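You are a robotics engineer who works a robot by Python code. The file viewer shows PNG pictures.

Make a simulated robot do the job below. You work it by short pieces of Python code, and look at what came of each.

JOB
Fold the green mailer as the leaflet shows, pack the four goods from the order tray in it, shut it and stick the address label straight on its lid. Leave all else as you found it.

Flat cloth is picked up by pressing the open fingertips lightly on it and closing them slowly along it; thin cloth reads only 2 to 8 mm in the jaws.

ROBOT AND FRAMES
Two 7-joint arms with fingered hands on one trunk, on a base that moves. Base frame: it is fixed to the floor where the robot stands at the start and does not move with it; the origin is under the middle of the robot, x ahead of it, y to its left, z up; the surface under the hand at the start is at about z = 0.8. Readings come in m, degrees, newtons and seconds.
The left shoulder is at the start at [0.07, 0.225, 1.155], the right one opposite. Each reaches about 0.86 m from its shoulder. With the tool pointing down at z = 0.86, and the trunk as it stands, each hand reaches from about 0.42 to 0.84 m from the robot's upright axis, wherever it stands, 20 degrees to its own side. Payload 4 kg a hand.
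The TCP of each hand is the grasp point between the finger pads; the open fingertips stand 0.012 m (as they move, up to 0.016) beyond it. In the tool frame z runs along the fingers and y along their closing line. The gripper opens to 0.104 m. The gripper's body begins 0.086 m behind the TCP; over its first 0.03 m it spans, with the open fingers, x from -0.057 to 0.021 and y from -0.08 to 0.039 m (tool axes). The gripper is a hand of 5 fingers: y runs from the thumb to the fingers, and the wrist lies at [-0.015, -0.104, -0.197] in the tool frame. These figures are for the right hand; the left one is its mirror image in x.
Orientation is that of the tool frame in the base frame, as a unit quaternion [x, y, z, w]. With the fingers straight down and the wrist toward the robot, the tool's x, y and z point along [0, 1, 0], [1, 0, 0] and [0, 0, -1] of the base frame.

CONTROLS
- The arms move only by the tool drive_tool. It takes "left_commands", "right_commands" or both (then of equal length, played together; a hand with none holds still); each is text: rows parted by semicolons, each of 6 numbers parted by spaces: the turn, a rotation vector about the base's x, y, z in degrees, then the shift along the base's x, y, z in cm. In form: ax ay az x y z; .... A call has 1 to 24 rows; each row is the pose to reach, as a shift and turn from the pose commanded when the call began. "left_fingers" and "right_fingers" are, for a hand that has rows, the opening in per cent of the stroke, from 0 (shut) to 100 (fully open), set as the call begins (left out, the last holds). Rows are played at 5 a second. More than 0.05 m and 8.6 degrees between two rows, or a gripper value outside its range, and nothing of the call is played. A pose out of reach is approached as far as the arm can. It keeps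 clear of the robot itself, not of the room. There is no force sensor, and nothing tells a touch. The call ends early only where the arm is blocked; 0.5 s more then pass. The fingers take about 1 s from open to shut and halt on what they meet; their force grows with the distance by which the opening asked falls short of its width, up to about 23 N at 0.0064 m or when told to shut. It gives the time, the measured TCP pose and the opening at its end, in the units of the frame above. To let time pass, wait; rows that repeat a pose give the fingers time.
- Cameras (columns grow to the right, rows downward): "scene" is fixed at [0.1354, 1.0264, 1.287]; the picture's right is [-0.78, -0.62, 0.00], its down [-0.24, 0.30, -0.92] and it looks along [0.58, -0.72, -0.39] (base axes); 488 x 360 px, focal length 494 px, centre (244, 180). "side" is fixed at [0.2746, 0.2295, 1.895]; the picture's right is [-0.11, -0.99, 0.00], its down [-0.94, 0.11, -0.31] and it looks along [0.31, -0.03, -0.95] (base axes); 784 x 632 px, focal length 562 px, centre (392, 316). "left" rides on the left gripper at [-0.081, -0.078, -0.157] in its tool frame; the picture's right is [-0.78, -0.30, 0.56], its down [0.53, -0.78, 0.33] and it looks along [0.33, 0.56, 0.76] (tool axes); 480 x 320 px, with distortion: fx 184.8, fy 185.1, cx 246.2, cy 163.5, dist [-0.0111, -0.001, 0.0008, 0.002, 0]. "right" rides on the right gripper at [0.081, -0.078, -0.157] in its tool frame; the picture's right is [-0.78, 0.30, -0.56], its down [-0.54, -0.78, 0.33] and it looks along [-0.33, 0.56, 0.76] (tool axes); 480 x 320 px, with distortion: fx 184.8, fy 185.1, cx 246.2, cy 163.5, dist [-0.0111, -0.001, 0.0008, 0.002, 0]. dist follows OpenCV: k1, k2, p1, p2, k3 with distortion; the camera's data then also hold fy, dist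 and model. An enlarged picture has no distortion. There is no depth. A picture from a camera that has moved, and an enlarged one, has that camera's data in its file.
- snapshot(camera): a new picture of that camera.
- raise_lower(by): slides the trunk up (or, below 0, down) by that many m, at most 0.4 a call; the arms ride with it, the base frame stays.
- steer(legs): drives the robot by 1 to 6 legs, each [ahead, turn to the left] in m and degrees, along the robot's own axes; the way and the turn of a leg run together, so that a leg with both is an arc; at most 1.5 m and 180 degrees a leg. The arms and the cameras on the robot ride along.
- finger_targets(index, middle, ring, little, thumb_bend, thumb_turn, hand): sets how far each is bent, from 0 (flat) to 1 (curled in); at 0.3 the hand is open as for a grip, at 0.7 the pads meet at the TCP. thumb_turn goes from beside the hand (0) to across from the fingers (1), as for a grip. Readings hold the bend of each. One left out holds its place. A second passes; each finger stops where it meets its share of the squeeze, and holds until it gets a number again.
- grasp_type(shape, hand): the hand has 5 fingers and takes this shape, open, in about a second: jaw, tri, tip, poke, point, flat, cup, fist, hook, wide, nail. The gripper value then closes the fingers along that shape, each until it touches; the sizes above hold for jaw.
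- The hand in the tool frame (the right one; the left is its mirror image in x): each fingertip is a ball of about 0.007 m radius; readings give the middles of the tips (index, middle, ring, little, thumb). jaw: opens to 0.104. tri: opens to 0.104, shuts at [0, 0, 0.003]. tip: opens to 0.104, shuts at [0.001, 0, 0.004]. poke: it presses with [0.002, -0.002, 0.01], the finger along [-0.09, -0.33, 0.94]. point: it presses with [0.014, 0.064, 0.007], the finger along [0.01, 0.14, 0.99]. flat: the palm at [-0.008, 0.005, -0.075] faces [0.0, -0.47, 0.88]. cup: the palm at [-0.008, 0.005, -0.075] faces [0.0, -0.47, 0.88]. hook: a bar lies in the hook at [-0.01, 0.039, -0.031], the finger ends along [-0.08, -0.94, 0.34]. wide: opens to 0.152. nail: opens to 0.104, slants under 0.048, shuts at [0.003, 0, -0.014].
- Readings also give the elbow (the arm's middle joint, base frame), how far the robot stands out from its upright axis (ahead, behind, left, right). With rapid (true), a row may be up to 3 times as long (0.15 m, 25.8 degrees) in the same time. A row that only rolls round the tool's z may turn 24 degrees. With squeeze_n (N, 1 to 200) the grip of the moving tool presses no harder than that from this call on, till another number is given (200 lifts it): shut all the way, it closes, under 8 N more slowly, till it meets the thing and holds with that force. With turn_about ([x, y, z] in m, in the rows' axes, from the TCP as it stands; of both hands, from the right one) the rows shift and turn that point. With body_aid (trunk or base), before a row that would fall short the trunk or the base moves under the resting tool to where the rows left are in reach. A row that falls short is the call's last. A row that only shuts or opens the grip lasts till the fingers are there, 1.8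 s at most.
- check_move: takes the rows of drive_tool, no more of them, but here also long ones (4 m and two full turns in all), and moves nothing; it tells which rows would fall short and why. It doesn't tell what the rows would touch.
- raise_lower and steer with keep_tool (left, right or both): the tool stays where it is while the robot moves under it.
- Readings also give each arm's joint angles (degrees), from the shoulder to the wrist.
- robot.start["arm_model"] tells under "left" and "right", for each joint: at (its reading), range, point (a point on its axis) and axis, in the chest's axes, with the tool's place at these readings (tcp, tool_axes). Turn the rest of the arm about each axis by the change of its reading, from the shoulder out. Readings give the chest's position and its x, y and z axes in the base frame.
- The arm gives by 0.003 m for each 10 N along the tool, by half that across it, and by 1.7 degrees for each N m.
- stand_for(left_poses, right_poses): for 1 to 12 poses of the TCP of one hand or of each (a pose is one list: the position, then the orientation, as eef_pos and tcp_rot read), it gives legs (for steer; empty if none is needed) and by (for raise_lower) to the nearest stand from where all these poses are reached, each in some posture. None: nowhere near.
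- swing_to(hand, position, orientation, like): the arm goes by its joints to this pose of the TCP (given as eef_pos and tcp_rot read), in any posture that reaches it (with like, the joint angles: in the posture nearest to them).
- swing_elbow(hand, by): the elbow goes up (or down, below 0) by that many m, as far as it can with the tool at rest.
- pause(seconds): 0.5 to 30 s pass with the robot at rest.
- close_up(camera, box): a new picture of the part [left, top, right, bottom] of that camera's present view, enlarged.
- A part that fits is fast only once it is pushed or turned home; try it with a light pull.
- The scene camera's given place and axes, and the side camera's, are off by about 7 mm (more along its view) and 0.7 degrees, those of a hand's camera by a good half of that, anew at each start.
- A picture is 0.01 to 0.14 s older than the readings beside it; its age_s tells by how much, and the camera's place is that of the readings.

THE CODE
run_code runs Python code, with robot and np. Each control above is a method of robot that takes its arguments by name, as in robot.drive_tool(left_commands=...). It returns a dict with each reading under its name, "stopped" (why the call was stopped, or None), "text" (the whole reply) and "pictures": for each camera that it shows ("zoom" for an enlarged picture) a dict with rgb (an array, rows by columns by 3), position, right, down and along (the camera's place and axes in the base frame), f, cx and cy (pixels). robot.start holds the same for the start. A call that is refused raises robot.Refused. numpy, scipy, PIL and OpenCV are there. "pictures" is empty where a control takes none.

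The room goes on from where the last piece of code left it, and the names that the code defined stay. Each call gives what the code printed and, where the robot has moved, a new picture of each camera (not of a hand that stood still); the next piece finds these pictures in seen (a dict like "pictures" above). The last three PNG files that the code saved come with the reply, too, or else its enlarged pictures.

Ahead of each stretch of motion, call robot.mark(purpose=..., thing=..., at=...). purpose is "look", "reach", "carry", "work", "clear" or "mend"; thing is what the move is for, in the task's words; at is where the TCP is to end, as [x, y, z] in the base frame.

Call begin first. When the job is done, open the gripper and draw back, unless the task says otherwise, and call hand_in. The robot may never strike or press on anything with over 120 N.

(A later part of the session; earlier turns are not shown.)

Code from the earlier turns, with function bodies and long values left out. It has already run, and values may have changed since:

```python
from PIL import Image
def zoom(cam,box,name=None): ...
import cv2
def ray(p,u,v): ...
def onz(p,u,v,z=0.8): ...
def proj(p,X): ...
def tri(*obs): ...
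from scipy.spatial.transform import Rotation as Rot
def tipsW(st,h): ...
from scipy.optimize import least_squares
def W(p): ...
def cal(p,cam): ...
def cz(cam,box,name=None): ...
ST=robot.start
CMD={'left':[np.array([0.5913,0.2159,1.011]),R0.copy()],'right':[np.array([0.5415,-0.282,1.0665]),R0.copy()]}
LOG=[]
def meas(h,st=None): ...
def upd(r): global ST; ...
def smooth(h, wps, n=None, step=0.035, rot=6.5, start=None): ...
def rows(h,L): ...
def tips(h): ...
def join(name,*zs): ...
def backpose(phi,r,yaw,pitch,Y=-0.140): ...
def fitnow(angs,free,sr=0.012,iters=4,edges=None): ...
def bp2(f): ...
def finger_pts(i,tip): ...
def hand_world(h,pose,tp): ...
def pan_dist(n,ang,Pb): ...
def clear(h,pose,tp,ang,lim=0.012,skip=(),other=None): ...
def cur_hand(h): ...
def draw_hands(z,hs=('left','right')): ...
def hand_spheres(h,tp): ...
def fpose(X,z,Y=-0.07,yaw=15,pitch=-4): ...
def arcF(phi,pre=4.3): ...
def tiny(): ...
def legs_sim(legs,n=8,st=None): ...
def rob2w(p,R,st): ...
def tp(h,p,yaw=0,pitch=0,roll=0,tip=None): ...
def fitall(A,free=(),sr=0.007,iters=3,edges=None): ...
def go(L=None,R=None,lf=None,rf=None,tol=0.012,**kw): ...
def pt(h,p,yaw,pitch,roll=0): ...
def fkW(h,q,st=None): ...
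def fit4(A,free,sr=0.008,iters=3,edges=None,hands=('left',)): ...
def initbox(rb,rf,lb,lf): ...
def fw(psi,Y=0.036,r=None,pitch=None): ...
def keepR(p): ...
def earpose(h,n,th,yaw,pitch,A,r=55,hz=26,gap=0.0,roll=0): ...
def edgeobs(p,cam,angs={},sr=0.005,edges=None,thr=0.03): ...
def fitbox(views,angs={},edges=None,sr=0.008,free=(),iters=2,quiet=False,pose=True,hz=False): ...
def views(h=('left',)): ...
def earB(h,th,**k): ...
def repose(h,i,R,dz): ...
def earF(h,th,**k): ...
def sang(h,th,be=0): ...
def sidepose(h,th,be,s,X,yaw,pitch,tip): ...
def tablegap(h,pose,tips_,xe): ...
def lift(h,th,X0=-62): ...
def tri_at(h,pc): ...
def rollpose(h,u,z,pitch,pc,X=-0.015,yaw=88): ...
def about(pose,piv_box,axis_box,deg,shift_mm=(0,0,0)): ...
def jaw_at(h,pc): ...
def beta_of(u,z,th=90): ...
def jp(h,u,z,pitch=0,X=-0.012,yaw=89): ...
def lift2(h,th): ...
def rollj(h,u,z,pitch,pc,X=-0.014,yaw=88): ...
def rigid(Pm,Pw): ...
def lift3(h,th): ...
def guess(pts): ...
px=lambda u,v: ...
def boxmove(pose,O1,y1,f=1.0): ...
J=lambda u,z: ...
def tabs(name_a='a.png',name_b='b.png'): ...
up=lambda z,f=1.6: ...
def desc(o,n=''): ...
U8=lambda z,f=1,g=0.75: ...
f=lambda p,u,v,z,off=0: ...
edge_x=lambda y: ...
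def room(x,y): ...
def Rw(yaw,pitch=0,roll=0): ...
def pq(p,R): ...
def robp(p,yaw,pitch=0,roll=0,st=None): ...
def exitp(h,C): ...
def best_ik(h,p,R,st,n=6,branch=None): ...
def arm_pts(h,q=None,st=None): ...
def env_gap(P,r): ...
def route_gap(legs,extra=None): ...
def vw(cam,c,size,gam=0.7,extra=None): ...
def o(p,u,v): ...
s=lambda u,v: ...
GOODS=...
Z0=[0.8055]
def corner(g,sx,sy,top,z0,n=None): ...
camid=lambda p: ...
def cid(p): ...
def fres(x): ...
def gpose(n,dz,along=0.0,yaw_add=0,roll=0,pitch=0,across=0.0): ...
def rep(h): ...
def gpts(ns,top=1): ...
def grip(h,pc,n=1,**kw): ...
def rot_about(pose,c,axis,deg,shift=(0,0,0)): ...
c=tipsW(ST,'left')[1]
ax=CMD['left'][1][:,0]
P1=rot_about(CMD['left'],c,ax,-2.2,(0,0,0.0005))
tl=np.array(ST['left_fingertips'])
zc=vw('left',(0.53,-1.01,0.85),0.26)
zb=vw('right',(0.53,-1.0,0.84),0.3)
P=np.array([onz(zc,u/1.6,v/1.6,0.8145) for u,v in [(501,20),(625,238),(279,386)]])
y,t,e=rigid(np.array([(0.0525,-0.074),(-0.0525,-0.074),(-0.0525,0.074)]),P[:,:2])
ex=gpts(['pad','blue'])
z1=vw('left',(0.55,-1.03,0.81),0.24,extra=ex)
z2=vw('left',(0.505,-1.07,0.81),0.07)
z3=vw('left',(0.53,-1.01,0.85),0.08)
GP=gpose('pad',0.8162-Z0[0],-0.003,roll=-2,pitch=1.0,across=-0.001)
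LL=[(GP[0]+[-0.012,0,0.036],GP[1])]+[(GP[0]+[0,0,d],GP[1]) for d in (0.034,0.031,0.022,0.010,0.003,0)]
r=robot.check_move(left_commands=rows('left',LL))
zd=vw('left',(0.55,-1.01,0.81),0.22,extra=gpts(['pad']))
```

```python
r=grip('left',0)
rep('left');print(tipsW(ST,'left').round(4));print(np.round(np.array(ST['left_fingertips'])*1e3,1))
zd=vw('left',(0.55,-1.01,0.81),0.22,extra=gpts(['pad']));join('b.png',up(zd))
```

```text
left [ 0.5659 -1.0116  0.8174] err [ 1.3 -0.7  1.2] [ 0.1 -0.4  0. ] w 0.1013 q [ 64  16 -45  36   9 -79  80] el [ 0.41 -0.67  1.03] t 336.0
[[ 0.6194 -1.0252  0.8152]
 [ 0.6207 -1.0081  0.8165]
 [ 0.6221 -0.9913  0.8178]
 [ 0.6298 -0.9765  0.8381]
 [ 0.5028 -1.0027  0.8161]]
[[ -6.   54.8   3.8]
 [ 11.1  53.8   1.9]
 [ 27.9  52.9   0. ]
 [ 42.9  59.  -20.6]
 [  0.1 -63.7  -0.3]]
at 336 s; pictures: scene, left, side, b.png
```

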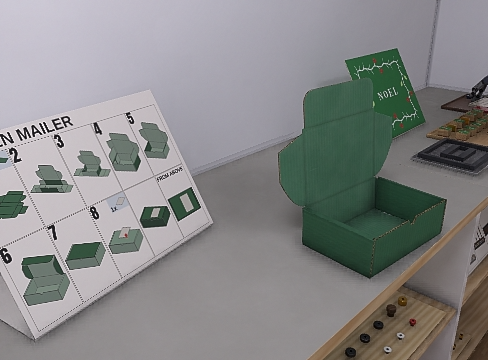

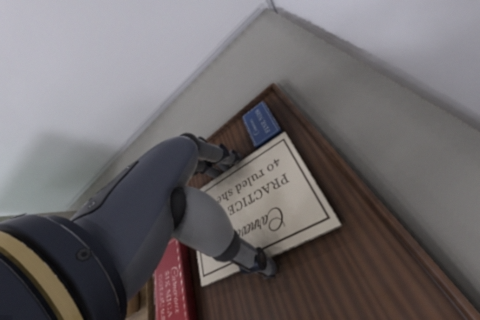

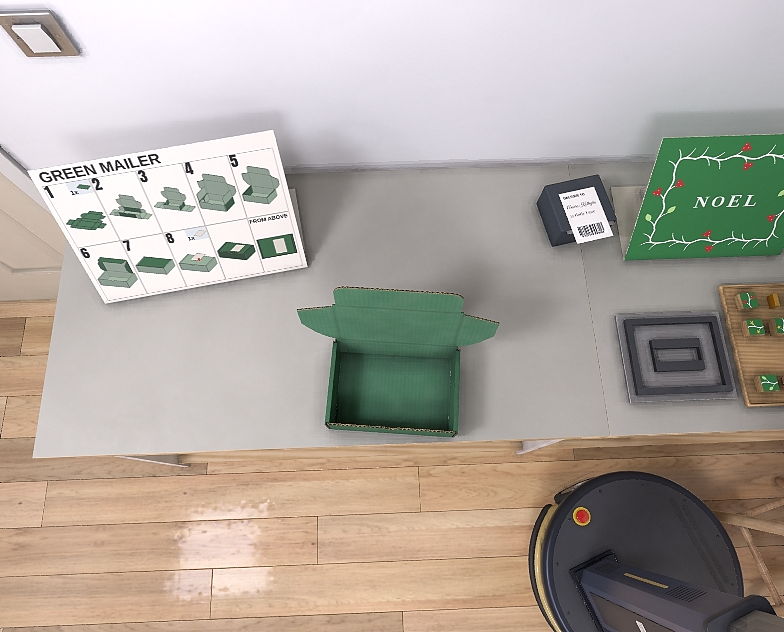

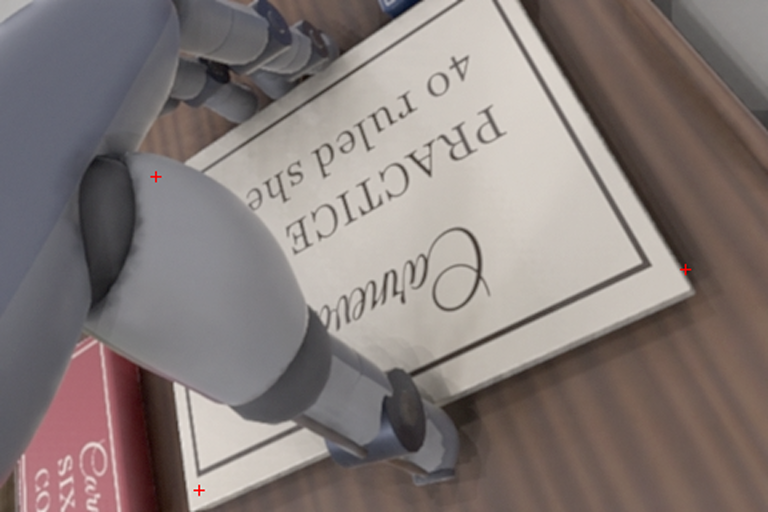

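```python
robot.mark(purpose='carry',thing='practice pad',at=[float(x) for x in W((0,0,0.014))])
P1=tuple(CMD['left'])
ok=go(L=[(P1[0]+[0,0,d],P1[1]) for d in (0.004,0.010,0.017,0.025)])
rep('left');print(np.round(np.array(ST['left_fingertips'])*1e3,1))
zc=vw('left',(0.55,-1.01,0.835),0.22);zb=vw('right',(0.55,-1.01,0.83),0.22);join('b.png',up(zc),up(zb))
```

```text
left [ 0.5644 -1.0098  0.8394] err [-0.2  1.1 -1.8] [ 0.3 -0.2  0.2] w 0.094 q [ 65  17 -44  40   9 -83  79] el [ 0.41 -0.67  1.03] t 337.3
[[ -5.6  54.4   4.2]
 [ 12.   54.6   4.4]
 [ 28.4  51.1  -0.4]
 [ 43.6  58.3 -20.3]
 [  0.3 -61.2   1.1]]
at 337 s; pictures: scene, left, side, b.png
```

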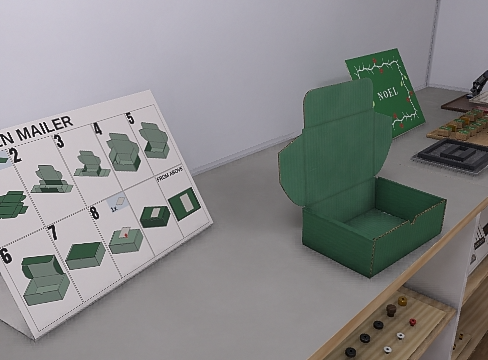

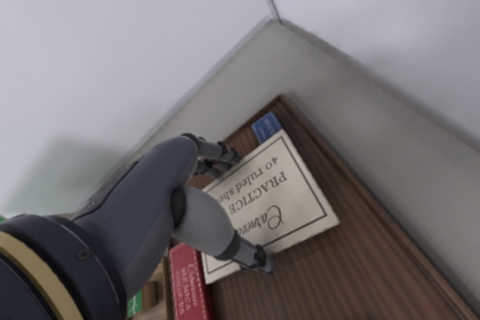

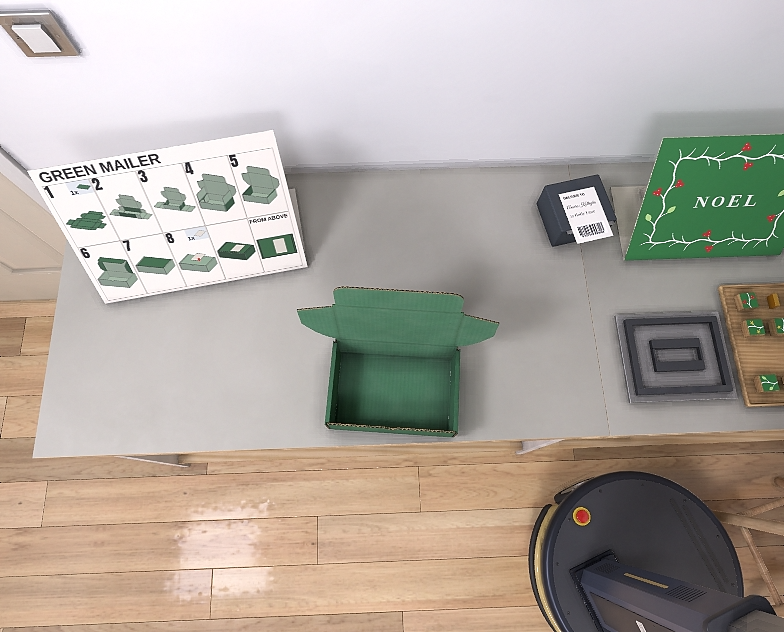

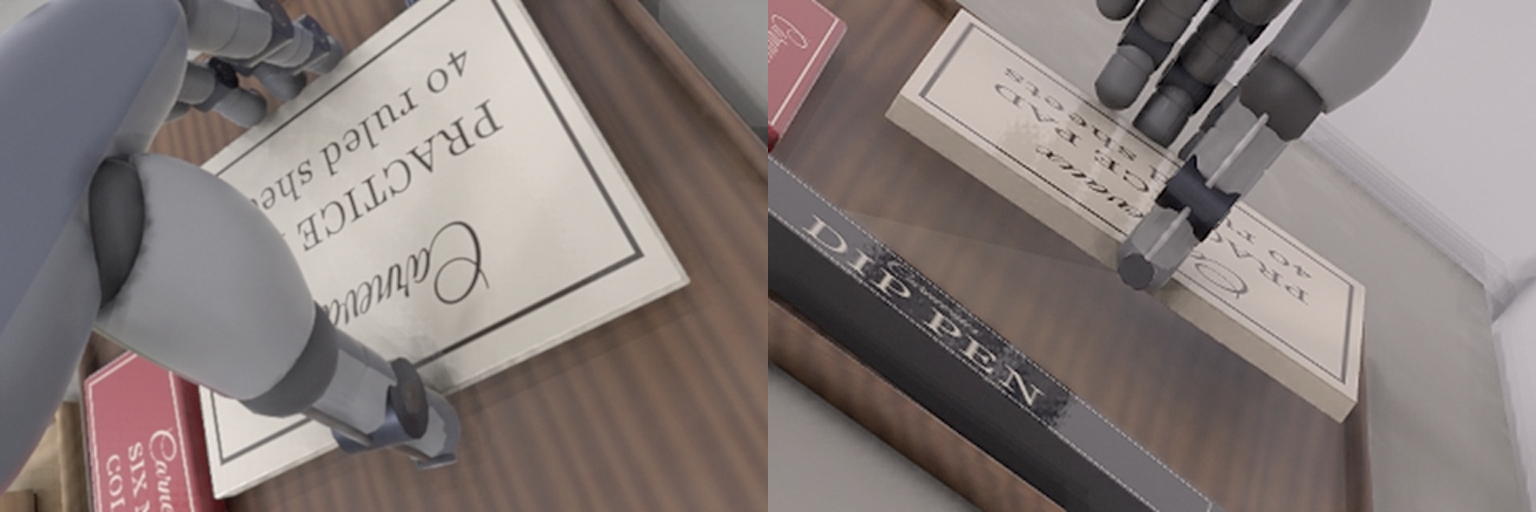

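```python
CLp=robp((0.48,0.24,0.925),22,1.0,-2)
P1=tuple(CMD['left'])
LL=smooth('left',[(P1[0]+[-0.01,0.01,0.075],None),(CLp[0]+[0.06,-0.06,0.0],None),CLp],step=0.028,rot=5)
r=robot.check_move(left_commands=rows('left',LL));print(len(LL),r['text'][:40],CLp[0].round(3))
ok=go(L=LL)
rep('left');print(np.round(np.array(ST['left_fingertips'])*1e3,1))
zc=vw('left',meas('left')[0],0.22);join('b.png',up(zc))
route_gap([[0,84]])
```

```text
15 every row is in reach
left fingertips at [ 0.389 -0.795  0.925]
left [ 0.3902 -0.7973  0.926 ] err [ 1.3 -1.8  1. ] [-0.3 -0.2  0.1] w 0.0229 q [  38   48  -38  130   30 -105   71] el [ 0.52 -0.48  0.99] t 340.8
[[ -6.5  16.9   3.6]
 [ 10.8  12.    3.5]
 [ 27.5  15.5   0.3]
 [ 41.4  27.9 -12.2]
 [  0.1 -23.2   3.6]]
{'l:mailer': 0.094, 'l:things': 0.068, 'l:noel': 0.101, 'l:wall': 0.327, 'r:mailer': 0.5, 'r:things': 0.088, 'r:noel': 0.144, 'r:wall': 0.12} base room [0.312 0.308] end [ 0.013 -0.417 11.9  ]
at 341 s; pictures: scene, left, side, b.png
```

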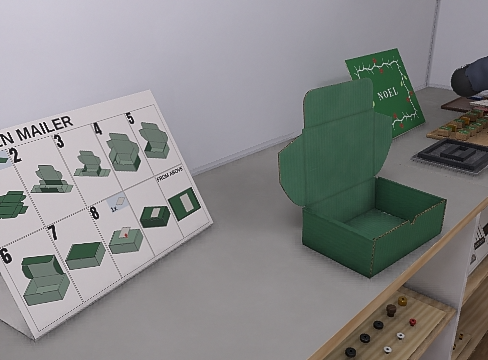

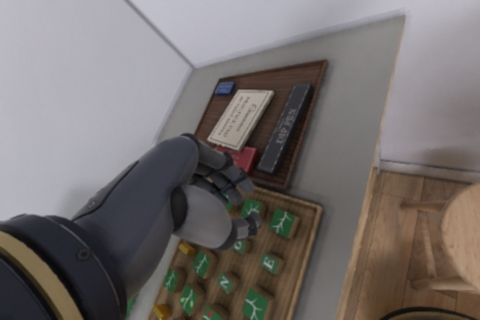

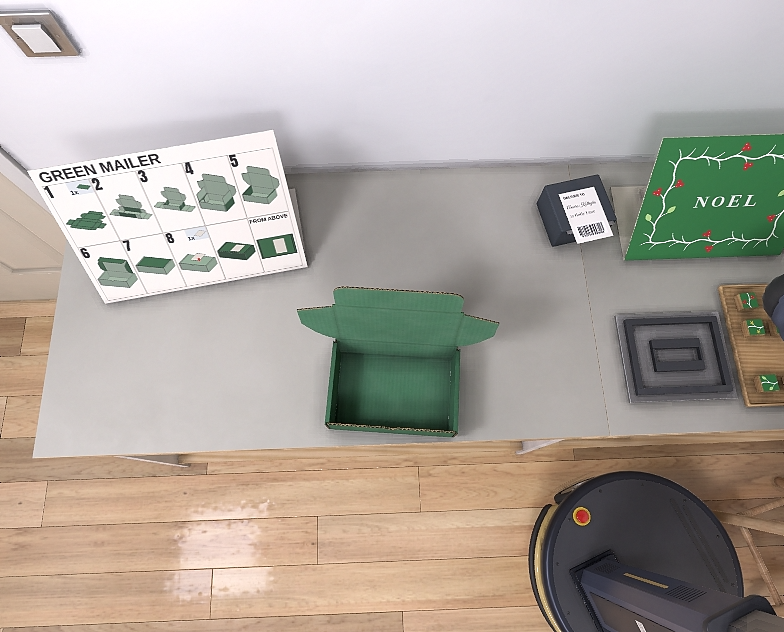

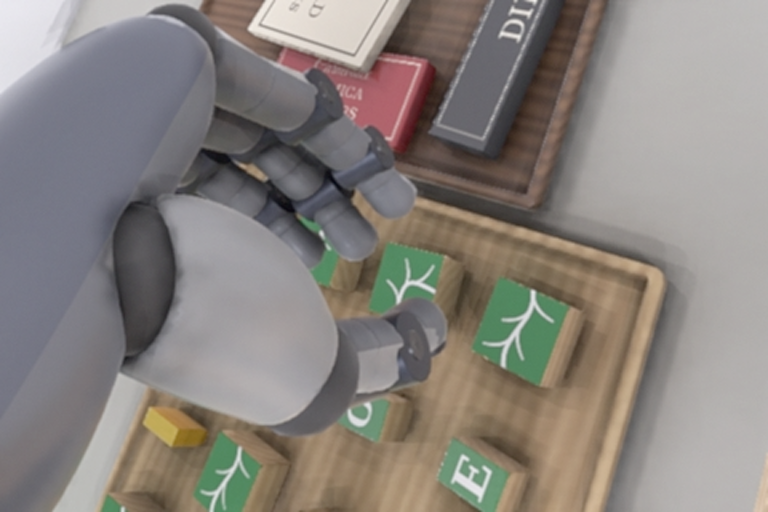

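```python
H1=vw('left',(0.56,-0.98,0.815),0.36);H2=vw('right',(0.55,-0.97,0.815),0.3);H3=cz('scene',[440,84,488,120])
join('a.png',up(H1),up(H2));join('b.png',U8(H3,1.5))
H4=vw('left',(0.55,-0.91,0.82),0.16);H5=vw('right',(0.53,-0.91,0.82),0.15);join('c.png',up(H4),up(H5))
```

```text
at 341 s; pictures: a.png, b.png, c.png
```

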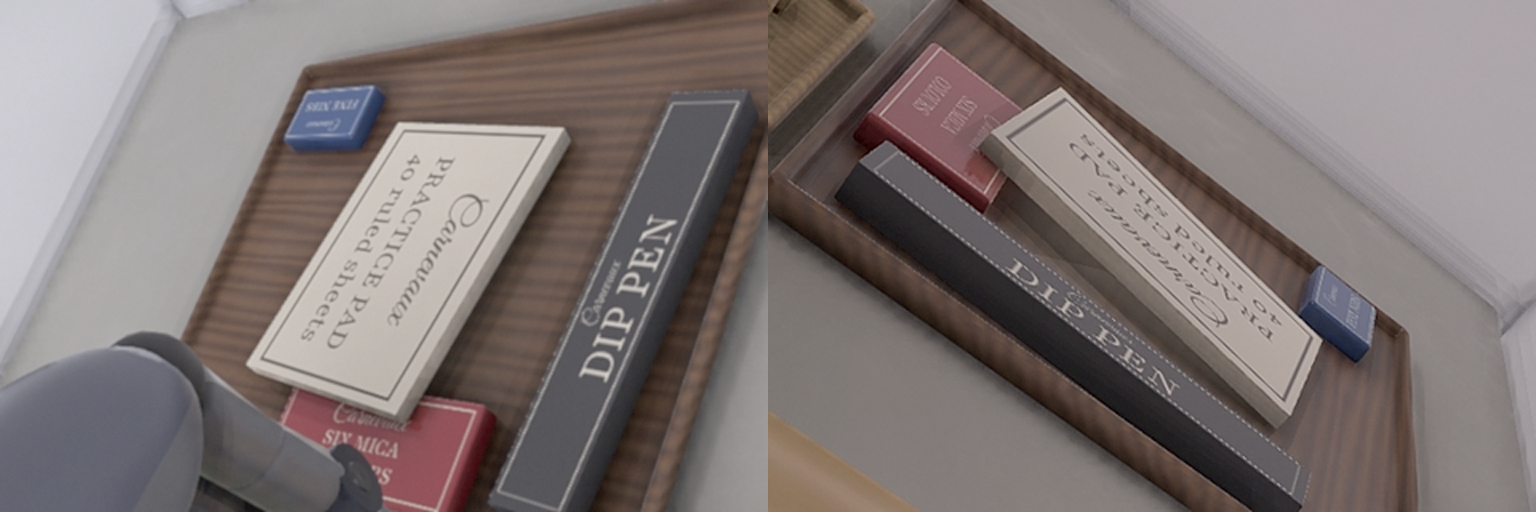

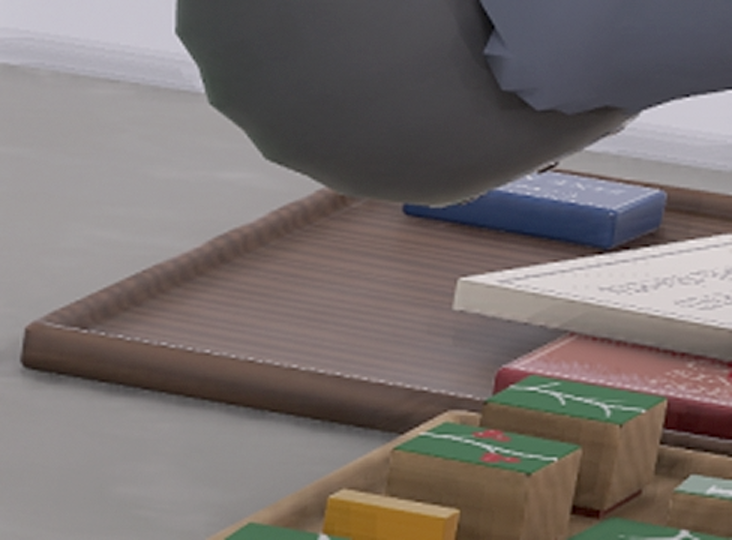

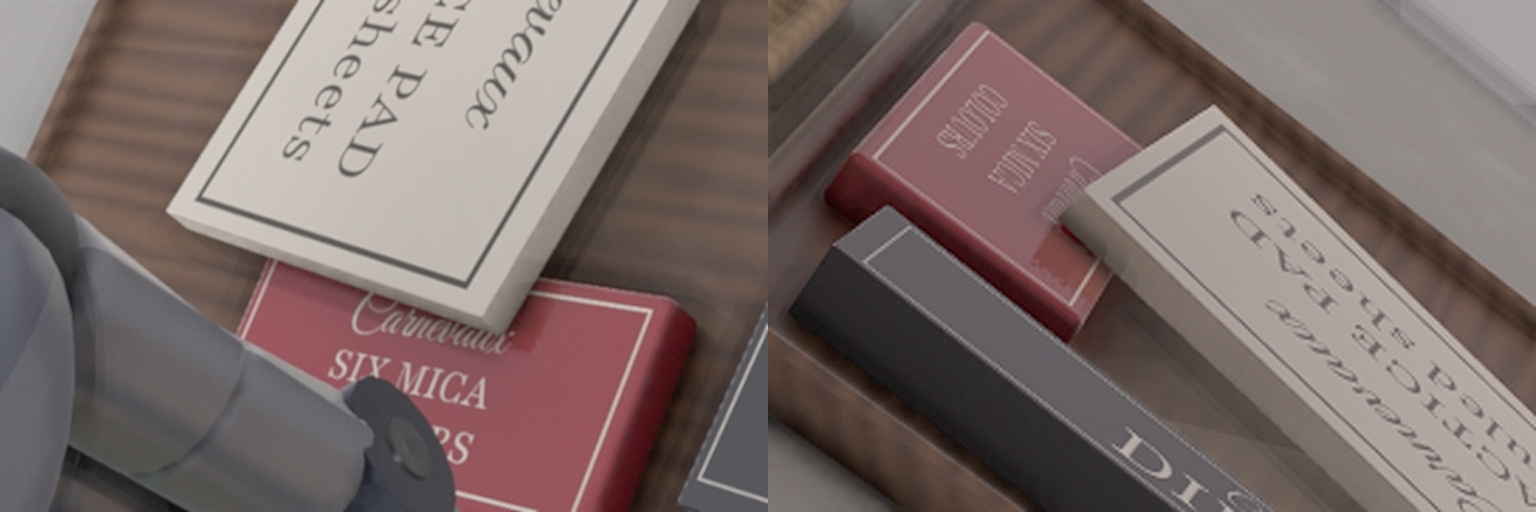

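```python
def fit_top(pic_pts,dims,z,n):
    P=np.array([onz(p,u,v,zz) for (p,u,v),zz in zip(pic_pts,z)]);Pm=np.array([(a*dims[0]/2,b*dims[1]/2) for a,b in n])
    y,t,e=rigid(Pm,P[:,:2]);return np.r_[t,y],e,P
pp=[o(H1,399,122),o(H1,564,126),o(H1,397,404),o(H1,247,362)];cs=[(1,-1),(-1,-1),(-1,1),(1,1)]
for a,b in zip(pp,[o(H2,1322,337),o(H2,1291,417),o(H2,994,131),o(H2,1060,87)]): print(tri(a,b))
g,e,P=fit_top(pp,(0.105,0.1475),[0.815,0.815,0.828,0.828],cs);print('pad',g,e,np.linalg.norm(P-np.roll(P,1,0),axis=1))
GOODS['pad'][:3]=g
g,e,P=fit_top([o(H1,303,87),o(H1,376,85),o(H1,359,141),o(H1,284,140)],(0.054,0.033),[0.8165]*4,cs);print('blue',g,e,np.linalg.norm(P-np.roll(P,1,0),axis=1));GOODS['blue'][:3]=g
g,e,P=fit_top([o(H1,671,92),o(H1,748,89),o(H1,490,499)],(0.0305,0.179),[0.8215]*3,[(1,-1),(-1,-1),(1,1)]);print('pen',g,e,GOODS['pen'][:3])
print('tray corner',onz(*o(H1,304,66),0.812),corner(GOODS['tray'],1,-1,1,0,'tray'))
print('red NR',onz(*o(H4,676,297),0.819),corner(GOODS['red'],-1,-1,1,Z0[0]))
GP=gpose('pad',0.8185-Z0[0],0.002,roll=0,pitch=0.8,across=0)
LL=smooth('left',[(GP[0]+[-0.07,0.09,0.11],None),(GP[0]+[0,0,0.11],GP[1]),(GP[0]+[0,0,0.045],GP[1])],step=0.035,rot=6.5)+[(GP[0]+[0,0,d],GP[1]) for d in (0.024,0.010,0.003,0)]
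r=robot.check_move(left_commands=rows('left',LL));print(len(LL),r['text'][:40]);tiny()
```

```text
(array([ 0.5751, -1.052 ,  0.8215]), [0.0014, 0.0014])
(array([ 0.4775, -1.0342,  0.8199]), [0.0015, 0.0015])
(array([ 0.5046, -0.8928,  0.8345]), [0.0033, 0.0033])
(array([ 0.6056, -0.9115,  0.8324]), [0.0024, 0.0024])
pad [  0.5477  -0.9792 -11.2607] 0.0025096821723006313 [0.1477 0.1036 0.1454 0.1025]
blue [ 0.6383 -1.0747 -6.3634] 0.007048184199262564 [0.0369 0.0616 0.0363 0.0626]
pen [ 0.4296 -0.9522 -9.1337] 0.0007569102441649656 [ 0.4275 -0.9501 -9.3278]
tray corner [ 0.6831 -1.1203  0.812 ] [ 0.6813 -1.1174  0.8119]
red NR [ 0.4747 -0.9049  0.819 ] [ 0.4751 -0.9038  0.8167]
14 every row is in reach
left fingertips at
at 341 s; pictures: scene, left, side
```

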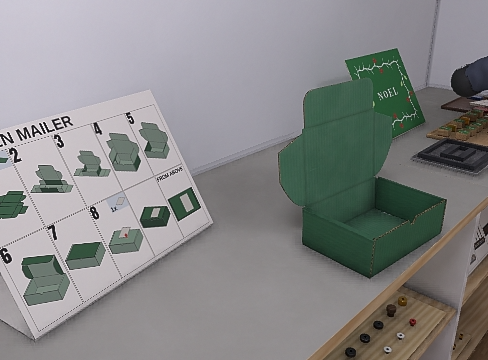

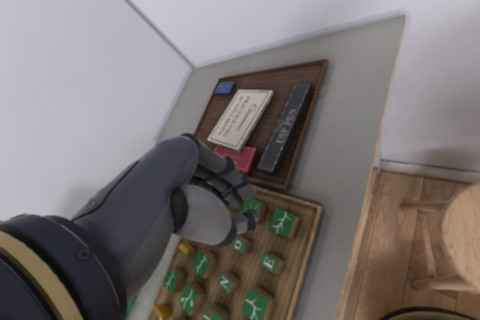

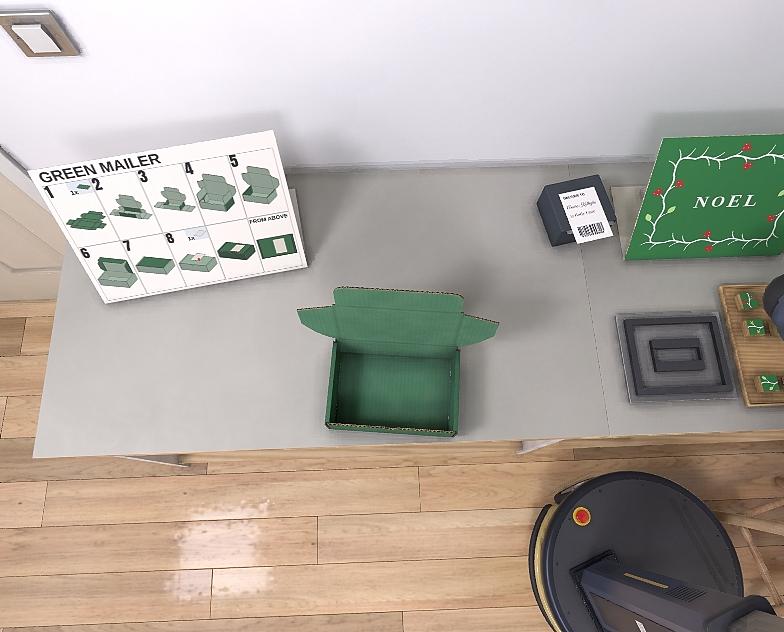

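```python
GOODS['pad'][:2]+=[-0.001,0.001]
GP=gpose('pad',0.8182-Z0[0],0.003,roll=0,pitch=0.8,across=0)
LL=smooth('left',[(GP[0]+[-0.07,0.09,0.11],None),(GP[0]+[0,0,0.11],GP[1]),(GP[0]+[0,0,0.045],GP[1])],step=0.035,rot=6.5)+[(GP[0]+[0,0,d],GP[1]) for d in (0.024,0.010,0.003,0)]
robot.mark(purpose='mend',thing='practice pad',at=[float(x) for x in GP[0]])
ok=go(L=LL,lf=78,squeeze_n=9)
rep('left');print(tipsW(ST,'left').round(4))
zd=vw('left',(0.545,-0.98,0.82),0.24);zb=vw('right',(0.52,-0.97,0.82),0.16);join('b.png',up(zd),up(zb))
```

```text
left [ 0.5473 -0.9751  0.8164] err [ 0.   0.1 -1.8] [0.  0.1 0.1] w 0.1136 q [ 56  23 -44  57  10 -88  79] el [ 0.44 -0.63  1.  ] t 344.5
[[ 0.609  -0.9935  0.8176]
 [ 0.6141 -0.9766  0.8177]
 [ 0.6186 -0.9609  0.8218]
 [ 0.6163 -0.9452  0.8401]
 [ 0.4817 -0.9615  0.8173]]
at 345 s; pictures: scene, left, side, b.png
```

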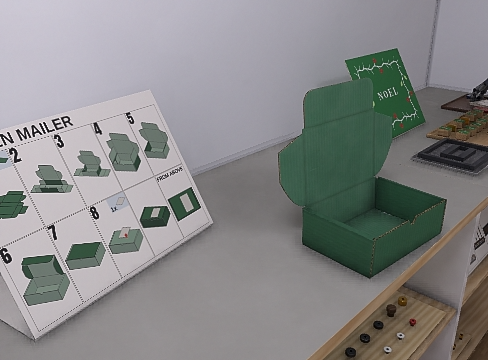

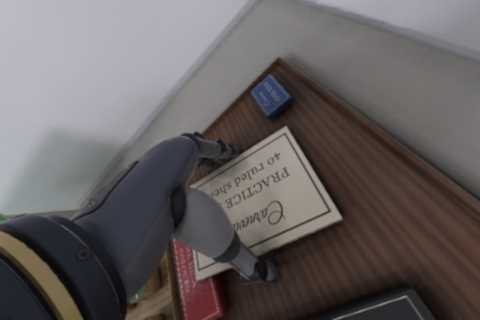

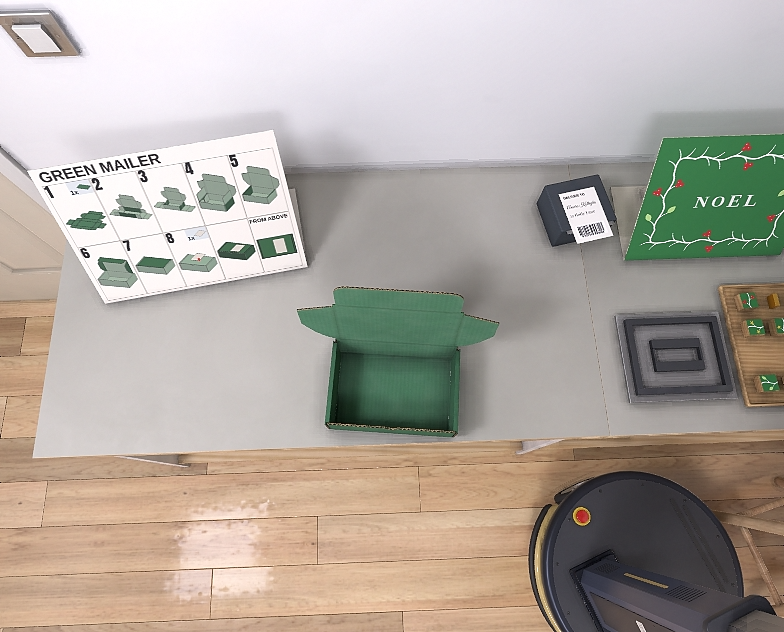

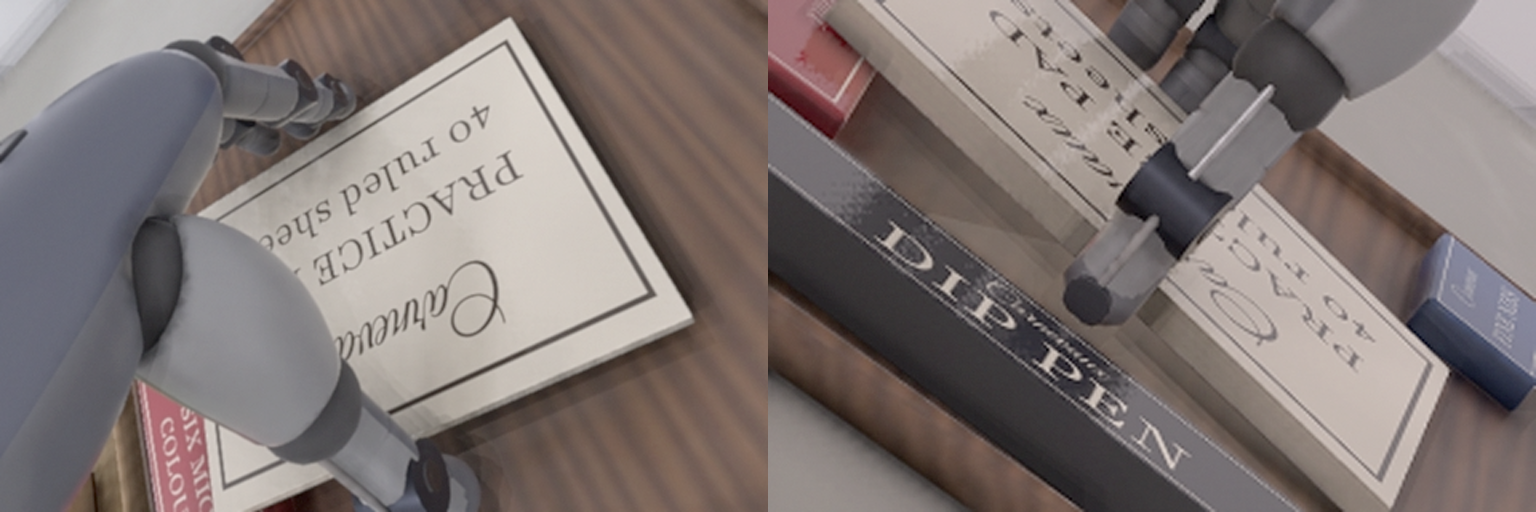

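```python
r=grip('left',0)
rep('left');print(tipsW(ST,'left').round(4));print(np.round(np.array(ST['left_fingertips'])*1e3,1))
robot.mark(purpose='carry',thing='practice pad',at=[float(x) for x in W((0,0,0.014))])
P1=tuple(CMD['left'])
ok=go(L=[(P1[0]+[0,0,d],P1[1]) for d in (0.004,0.011,0.020,0.030)])
rep('left');print(np.round(np.array(ST['left_fingertips'])*1e3,1))
zc=vw('left',(0.545,-0.98,0.85),0.24);zb=vw('right',(0.51,-0.97,0.845),0.12);join('b.png',up(zc),up(zb))
```

```text
left [ 0.5469 -0.9761  0.8179] err [-0.4 -0.9 -0.3] [-0.2 -0.1  0.1] w 0.1052 q [ 56  23 -44  57  10 -88  79] el [ 0.44 -0.63  1.  ] t 345.4
[[ 0.6006 -0.9933  0.8152]
 [ 0.6018 -0.9762  0.8155]
 [ 0.6059 -0.9597  0.8188]
 [ 0.601  -0.9449  0.8325]
 [ 0.4828 -0.9646  0.8178]]
[[ -6.5  56.    3.6]
 [ 10.5  53.8   3.2]
 [ 27.5  54.7  -0.1]
 [ 41.   47.3 -14. ]
 [ -1.1 -65.1  -0.9]]
left [ 0.5482 -0.9771  0.8466] err [ 0.9 -1.9 -1.6] [0.  0.1 0.1] w 0.1036 q [ 59  24 -44  59  12 -91  78] el [ 0.44 -0.63  1.01] t 346.7
[[ -6.5  56.    3.6]
 [ 10.5  53.8   3.2]
 [ 28.6  54.1   0.7]
 [ 42.   48.6 -14.8]
 [ -0.5 -61.5   0.5]]
at 347 s; pictures: scene, left, side, b.png
```

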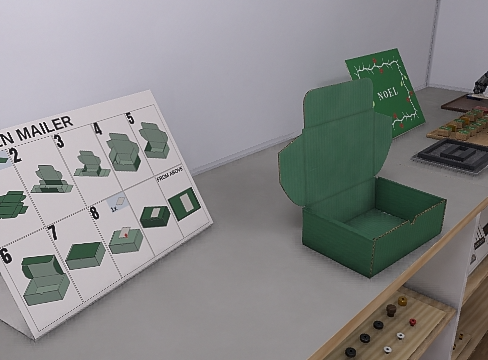

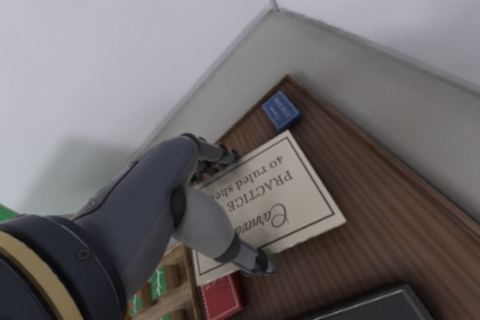

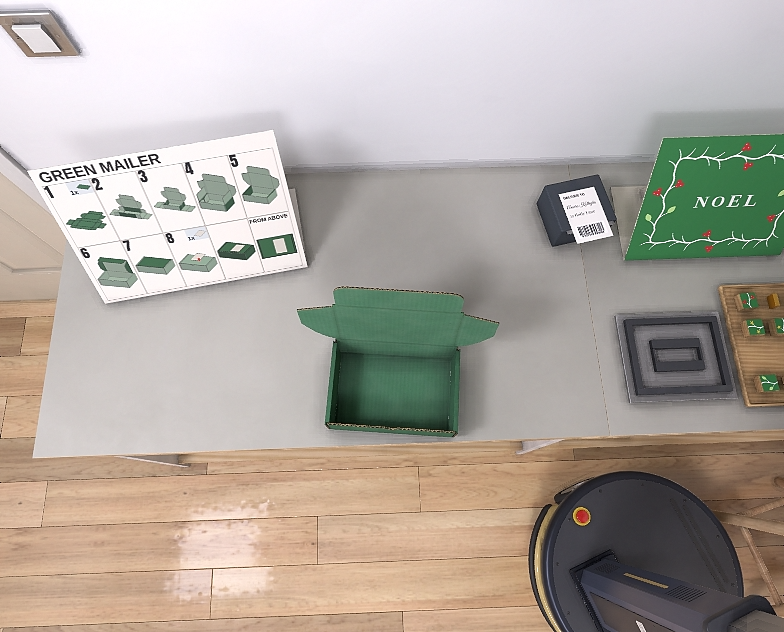

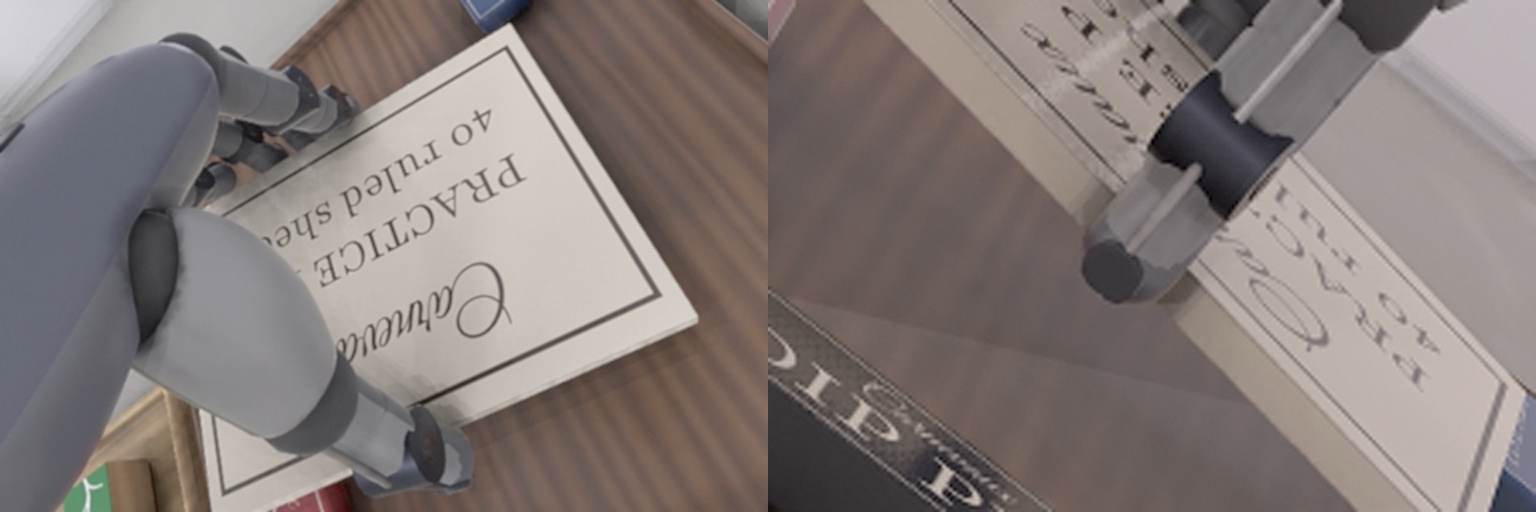

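```python
def padpics():
    return [np.asarray(zoom('left',b)['rgb']).astype(np.uint8) for b in ([300,190,360,230],[260,112,320,152],[235,230,295,270])]
PA=padpics();upd(robot.pause(seconds=2));PB=padpics()
print(np.round(np.array(ST['left_fingertips'])*1e3,1),ST['left_width'])
def shift(a,b):
    g=lambda i:cv2.cvtColor(i,cv2.COLOR_RGB2GRAY).astype(np.float32)
    return np.round(cv2.phaseCorrelate(g(a),g(b),cv2.createHanningWindow(a.shape[1::-1],cv2.CV_32F))[0],1)
print([shift(a,b) for a,b in zip(PA,PB)])
Image.fromarray(np.vstack([np.hstack(PA),np.hstack(PB)])).save('a.png')
```

```text
[[ -6.5  56.    3.6]
 [ 10.5  53.8   3.2]
 [ 28.1  54.6   0.2]
 [ 42.   48.6 -14.8]
 [ -0.5 -61.5   0.5]] 0.104
[array([-3.8,  1.6]), array([ 0.4, -0.3]), array([-3.4, -9.7])]
at 349 s; pictures: scene, side, a.png
```

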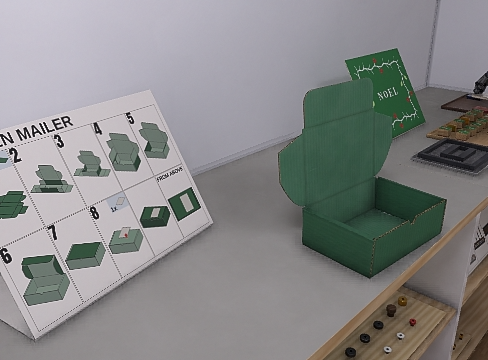

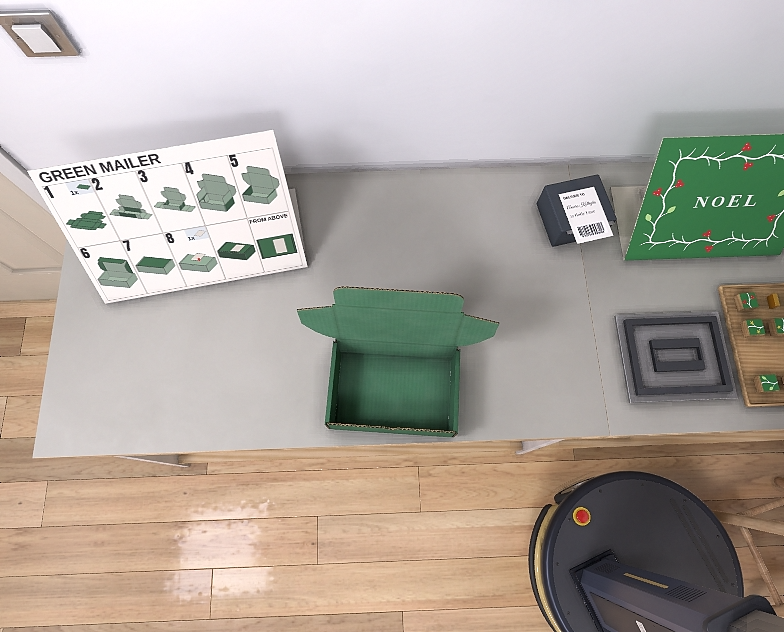

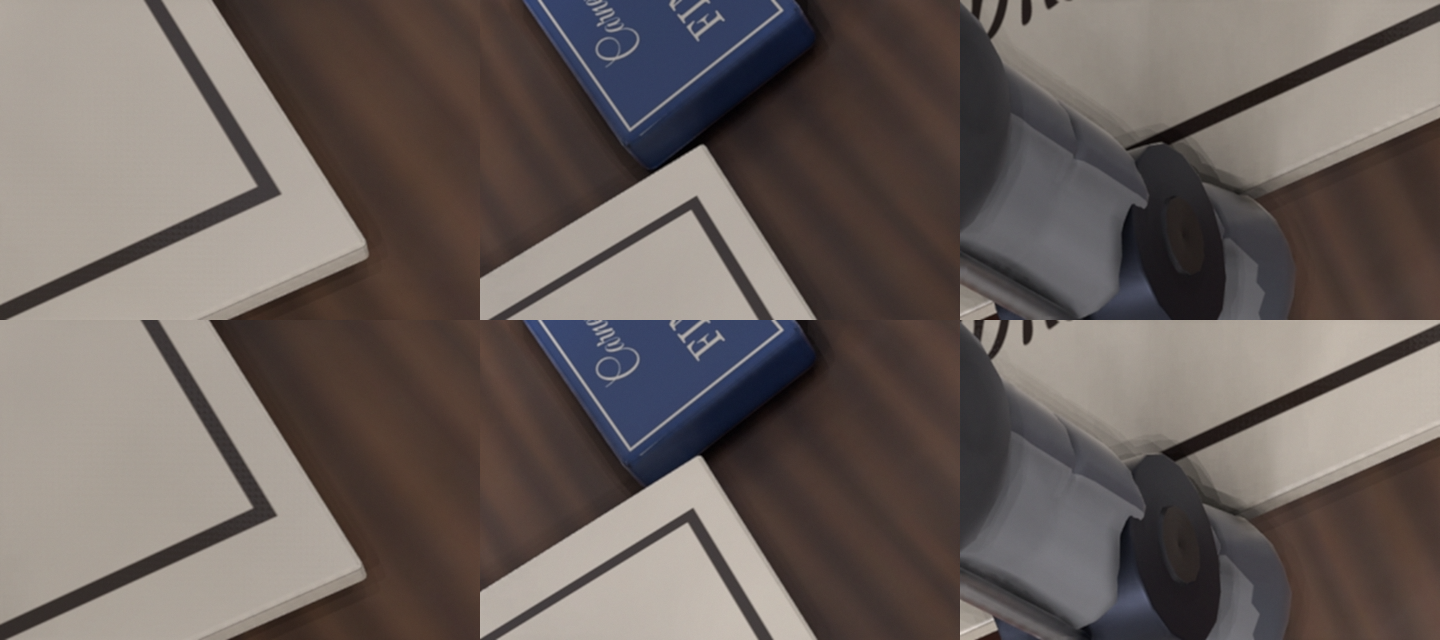

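```python
def padshot():
    z=zoom('left',[180,115,372,295]);return z
def track(a,b):
    ga,gb=[cv2.cvtColor(np.asarray(z['rgb']).astype(np.uint8),cv2.COLOR_RGB2GRAY) for z in(a,b)]
    m=cv2.erode((cv2.morphologyEx((ga>120).astype(np.uint8),cv2.MORPH_CLOSE,np.ones((15,15)))).astype(np.uint8),np.ones((3,3)))
    m=cv2.dilate(m,np.ones((5,5)));m[:, :int(ga.shape[1]*0.33)]=0
    p0=cv2.goodFeaturesToTrack(ga,200,0.03,5,mask=m);p1,st_,_=cv2.calcOpticalFlowPyrLK(ga,gb,p0,None,winSize=(15,15))
    p0=p0[st_[:,0]==1,0];p1=p1[st_[:,0]==1,0]
    # tool frame: pad top about z=-0.002
    pose=meas('left');ca=cal(a,'left')
    o_,_=ray(ca,0,0);D=np.array([ray(ca,*q)[1] for q in p0]);n=pose[1][:,2];t=((pose[0]-0.002*n-o_)@n)/(D@n);X=o_+D*t[:,None]
    Xt=(X-pose[0])@pose[1];keep=(np.abs(Xt[:,1]+0.004)<0.05)&(Xt[:,0]>-0.075)
    def f(x): return (proj(ca,pose[0]+(Xt[keep]@Rot.from_rotvec(x[3:]).as_matrix().T+x[:3])@pose[1].T)-proj(ca,X[keep])-(p1-p0)[keep]).ravel()
    s=least_squares(f,np.zeros(6),loss='soft_l1',f_scale=0.2,x_scale=0.001)
    print(keep.sum(),'shift mm (tool x,y,z down)',(s.x[:3]*1e3).round(2),'rot deg',np.degrees(s.x[3:]).round(2),'res',np.abs(s.fun).mean().round(2))
S0=padshot();upd(robot.pause(seconds=2));S1=padshot();track(S0,S1)
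print(np.round(np.array(ST['left_fingertips'])*1e3,1),ST['left_width'])
zb=vw('right',(0.51,-0.97,0.845),0.12);join('b.png',U8(S1,1.5),up(zb))
```

```text
90 shift mm (tool x,y,z down) [-0.17 -0.01 -0.38] rot deg [ 0.46 -0.3  -0.01] res 0.04
[[ -6.5  56.    3.6]
 [ 10.5  53.8   3.2]
 [ 26.8  53.8  -0.5]
 [ 42.   48.6 -14.8]
 [ -0.5 -61.5   0.5]] 0.1035
at 351 s; pictures: scene, side, b.png
```

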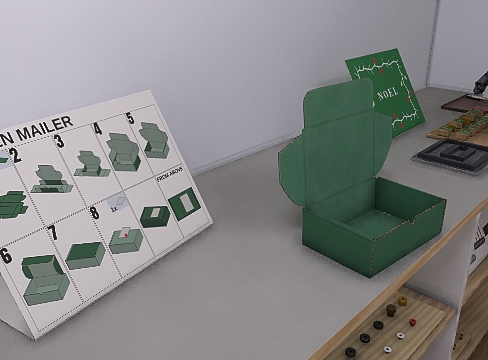

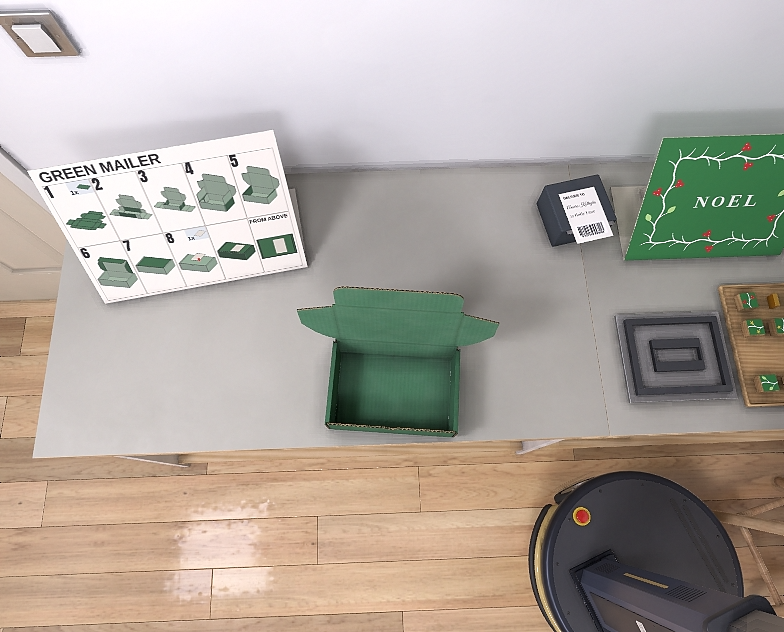

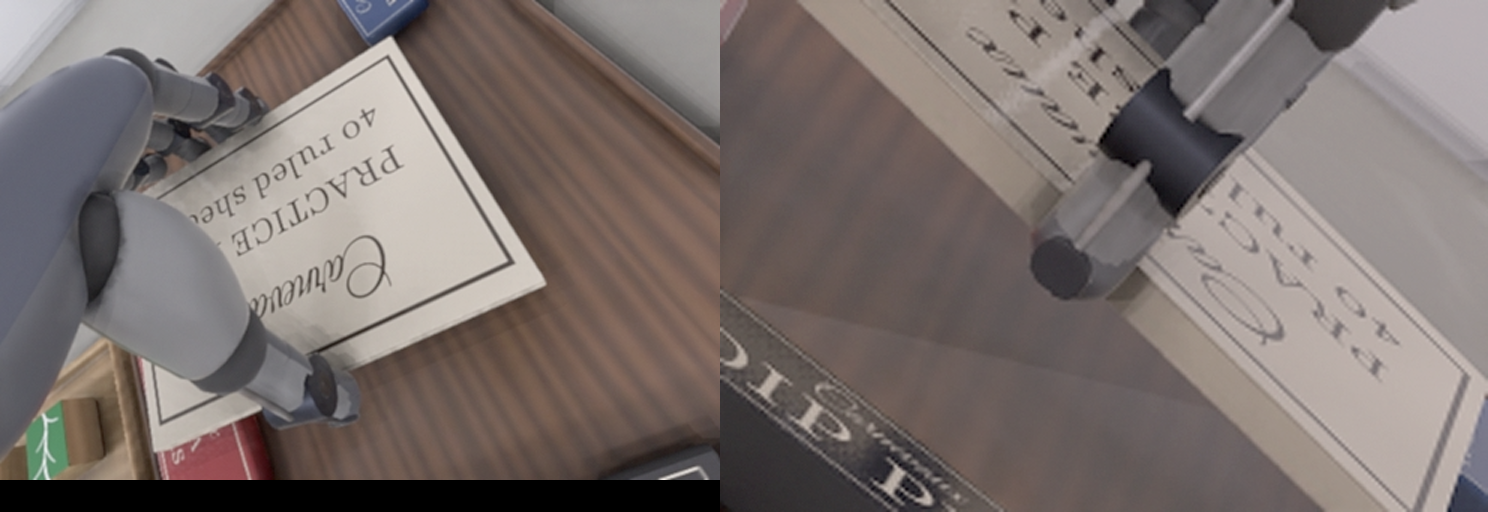

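```python
CLp=robp((0.48,0.24,0.915),28,0.8,-3)
P1=tuple(CMD['left'])
LL=smooth('left',[(P1[0]+[-0.015,0.015,0.06],None),(CLp[0]+[0.06,-0.06,0.0],None),CLp],step=0.026,rot=4.5)
r=robot.check_move(left_commands=rows('left',LL));print(len(LL),r['text'][:40],CLp[0].round(3))
ok=go(L=LL)
rep('left');print(np.round(np.array(ST['left_fingertips'])*1e3,1))
S2=padshot();join('b.png',U8(S1,1.5),U8(S2,1.5))
route_gap([[0,84]])
```

```text
14 every row is in reach
left fingertips at [ 0.389 -0.795  0.915]
left [ 0.3875 -0.7962  0.9148] err [-1.4 -0.7 -0.2] [ 0.1 -0.1 -0.2] w 0.0933 q [  37   46  -38  130   26 -109   75] el [ 0.51 -0.49  0.98] t 353.9
[[ -6.2  54.5   4.9]
 [ 10.5  53.8   3.2]
 [ 26.8  53.8  -0.5]
 [ 42.   48.6 -14.8]
 [ -1.4 -61.7   0.7]]
{'l:mailer': 0.074, 'l:things': 0.059, 'l:noel': 0.072, 'l:wall': 0.317, 'r:mailer': 0.499, 'r:things': 0.089, 'r:noel': 0.142, 'r:wall': 0.121} base room [0.312 0.308] end [ 0.013 -0.417 11.9  ]
at 354 s; pictures: scene, left, side, b.png
```

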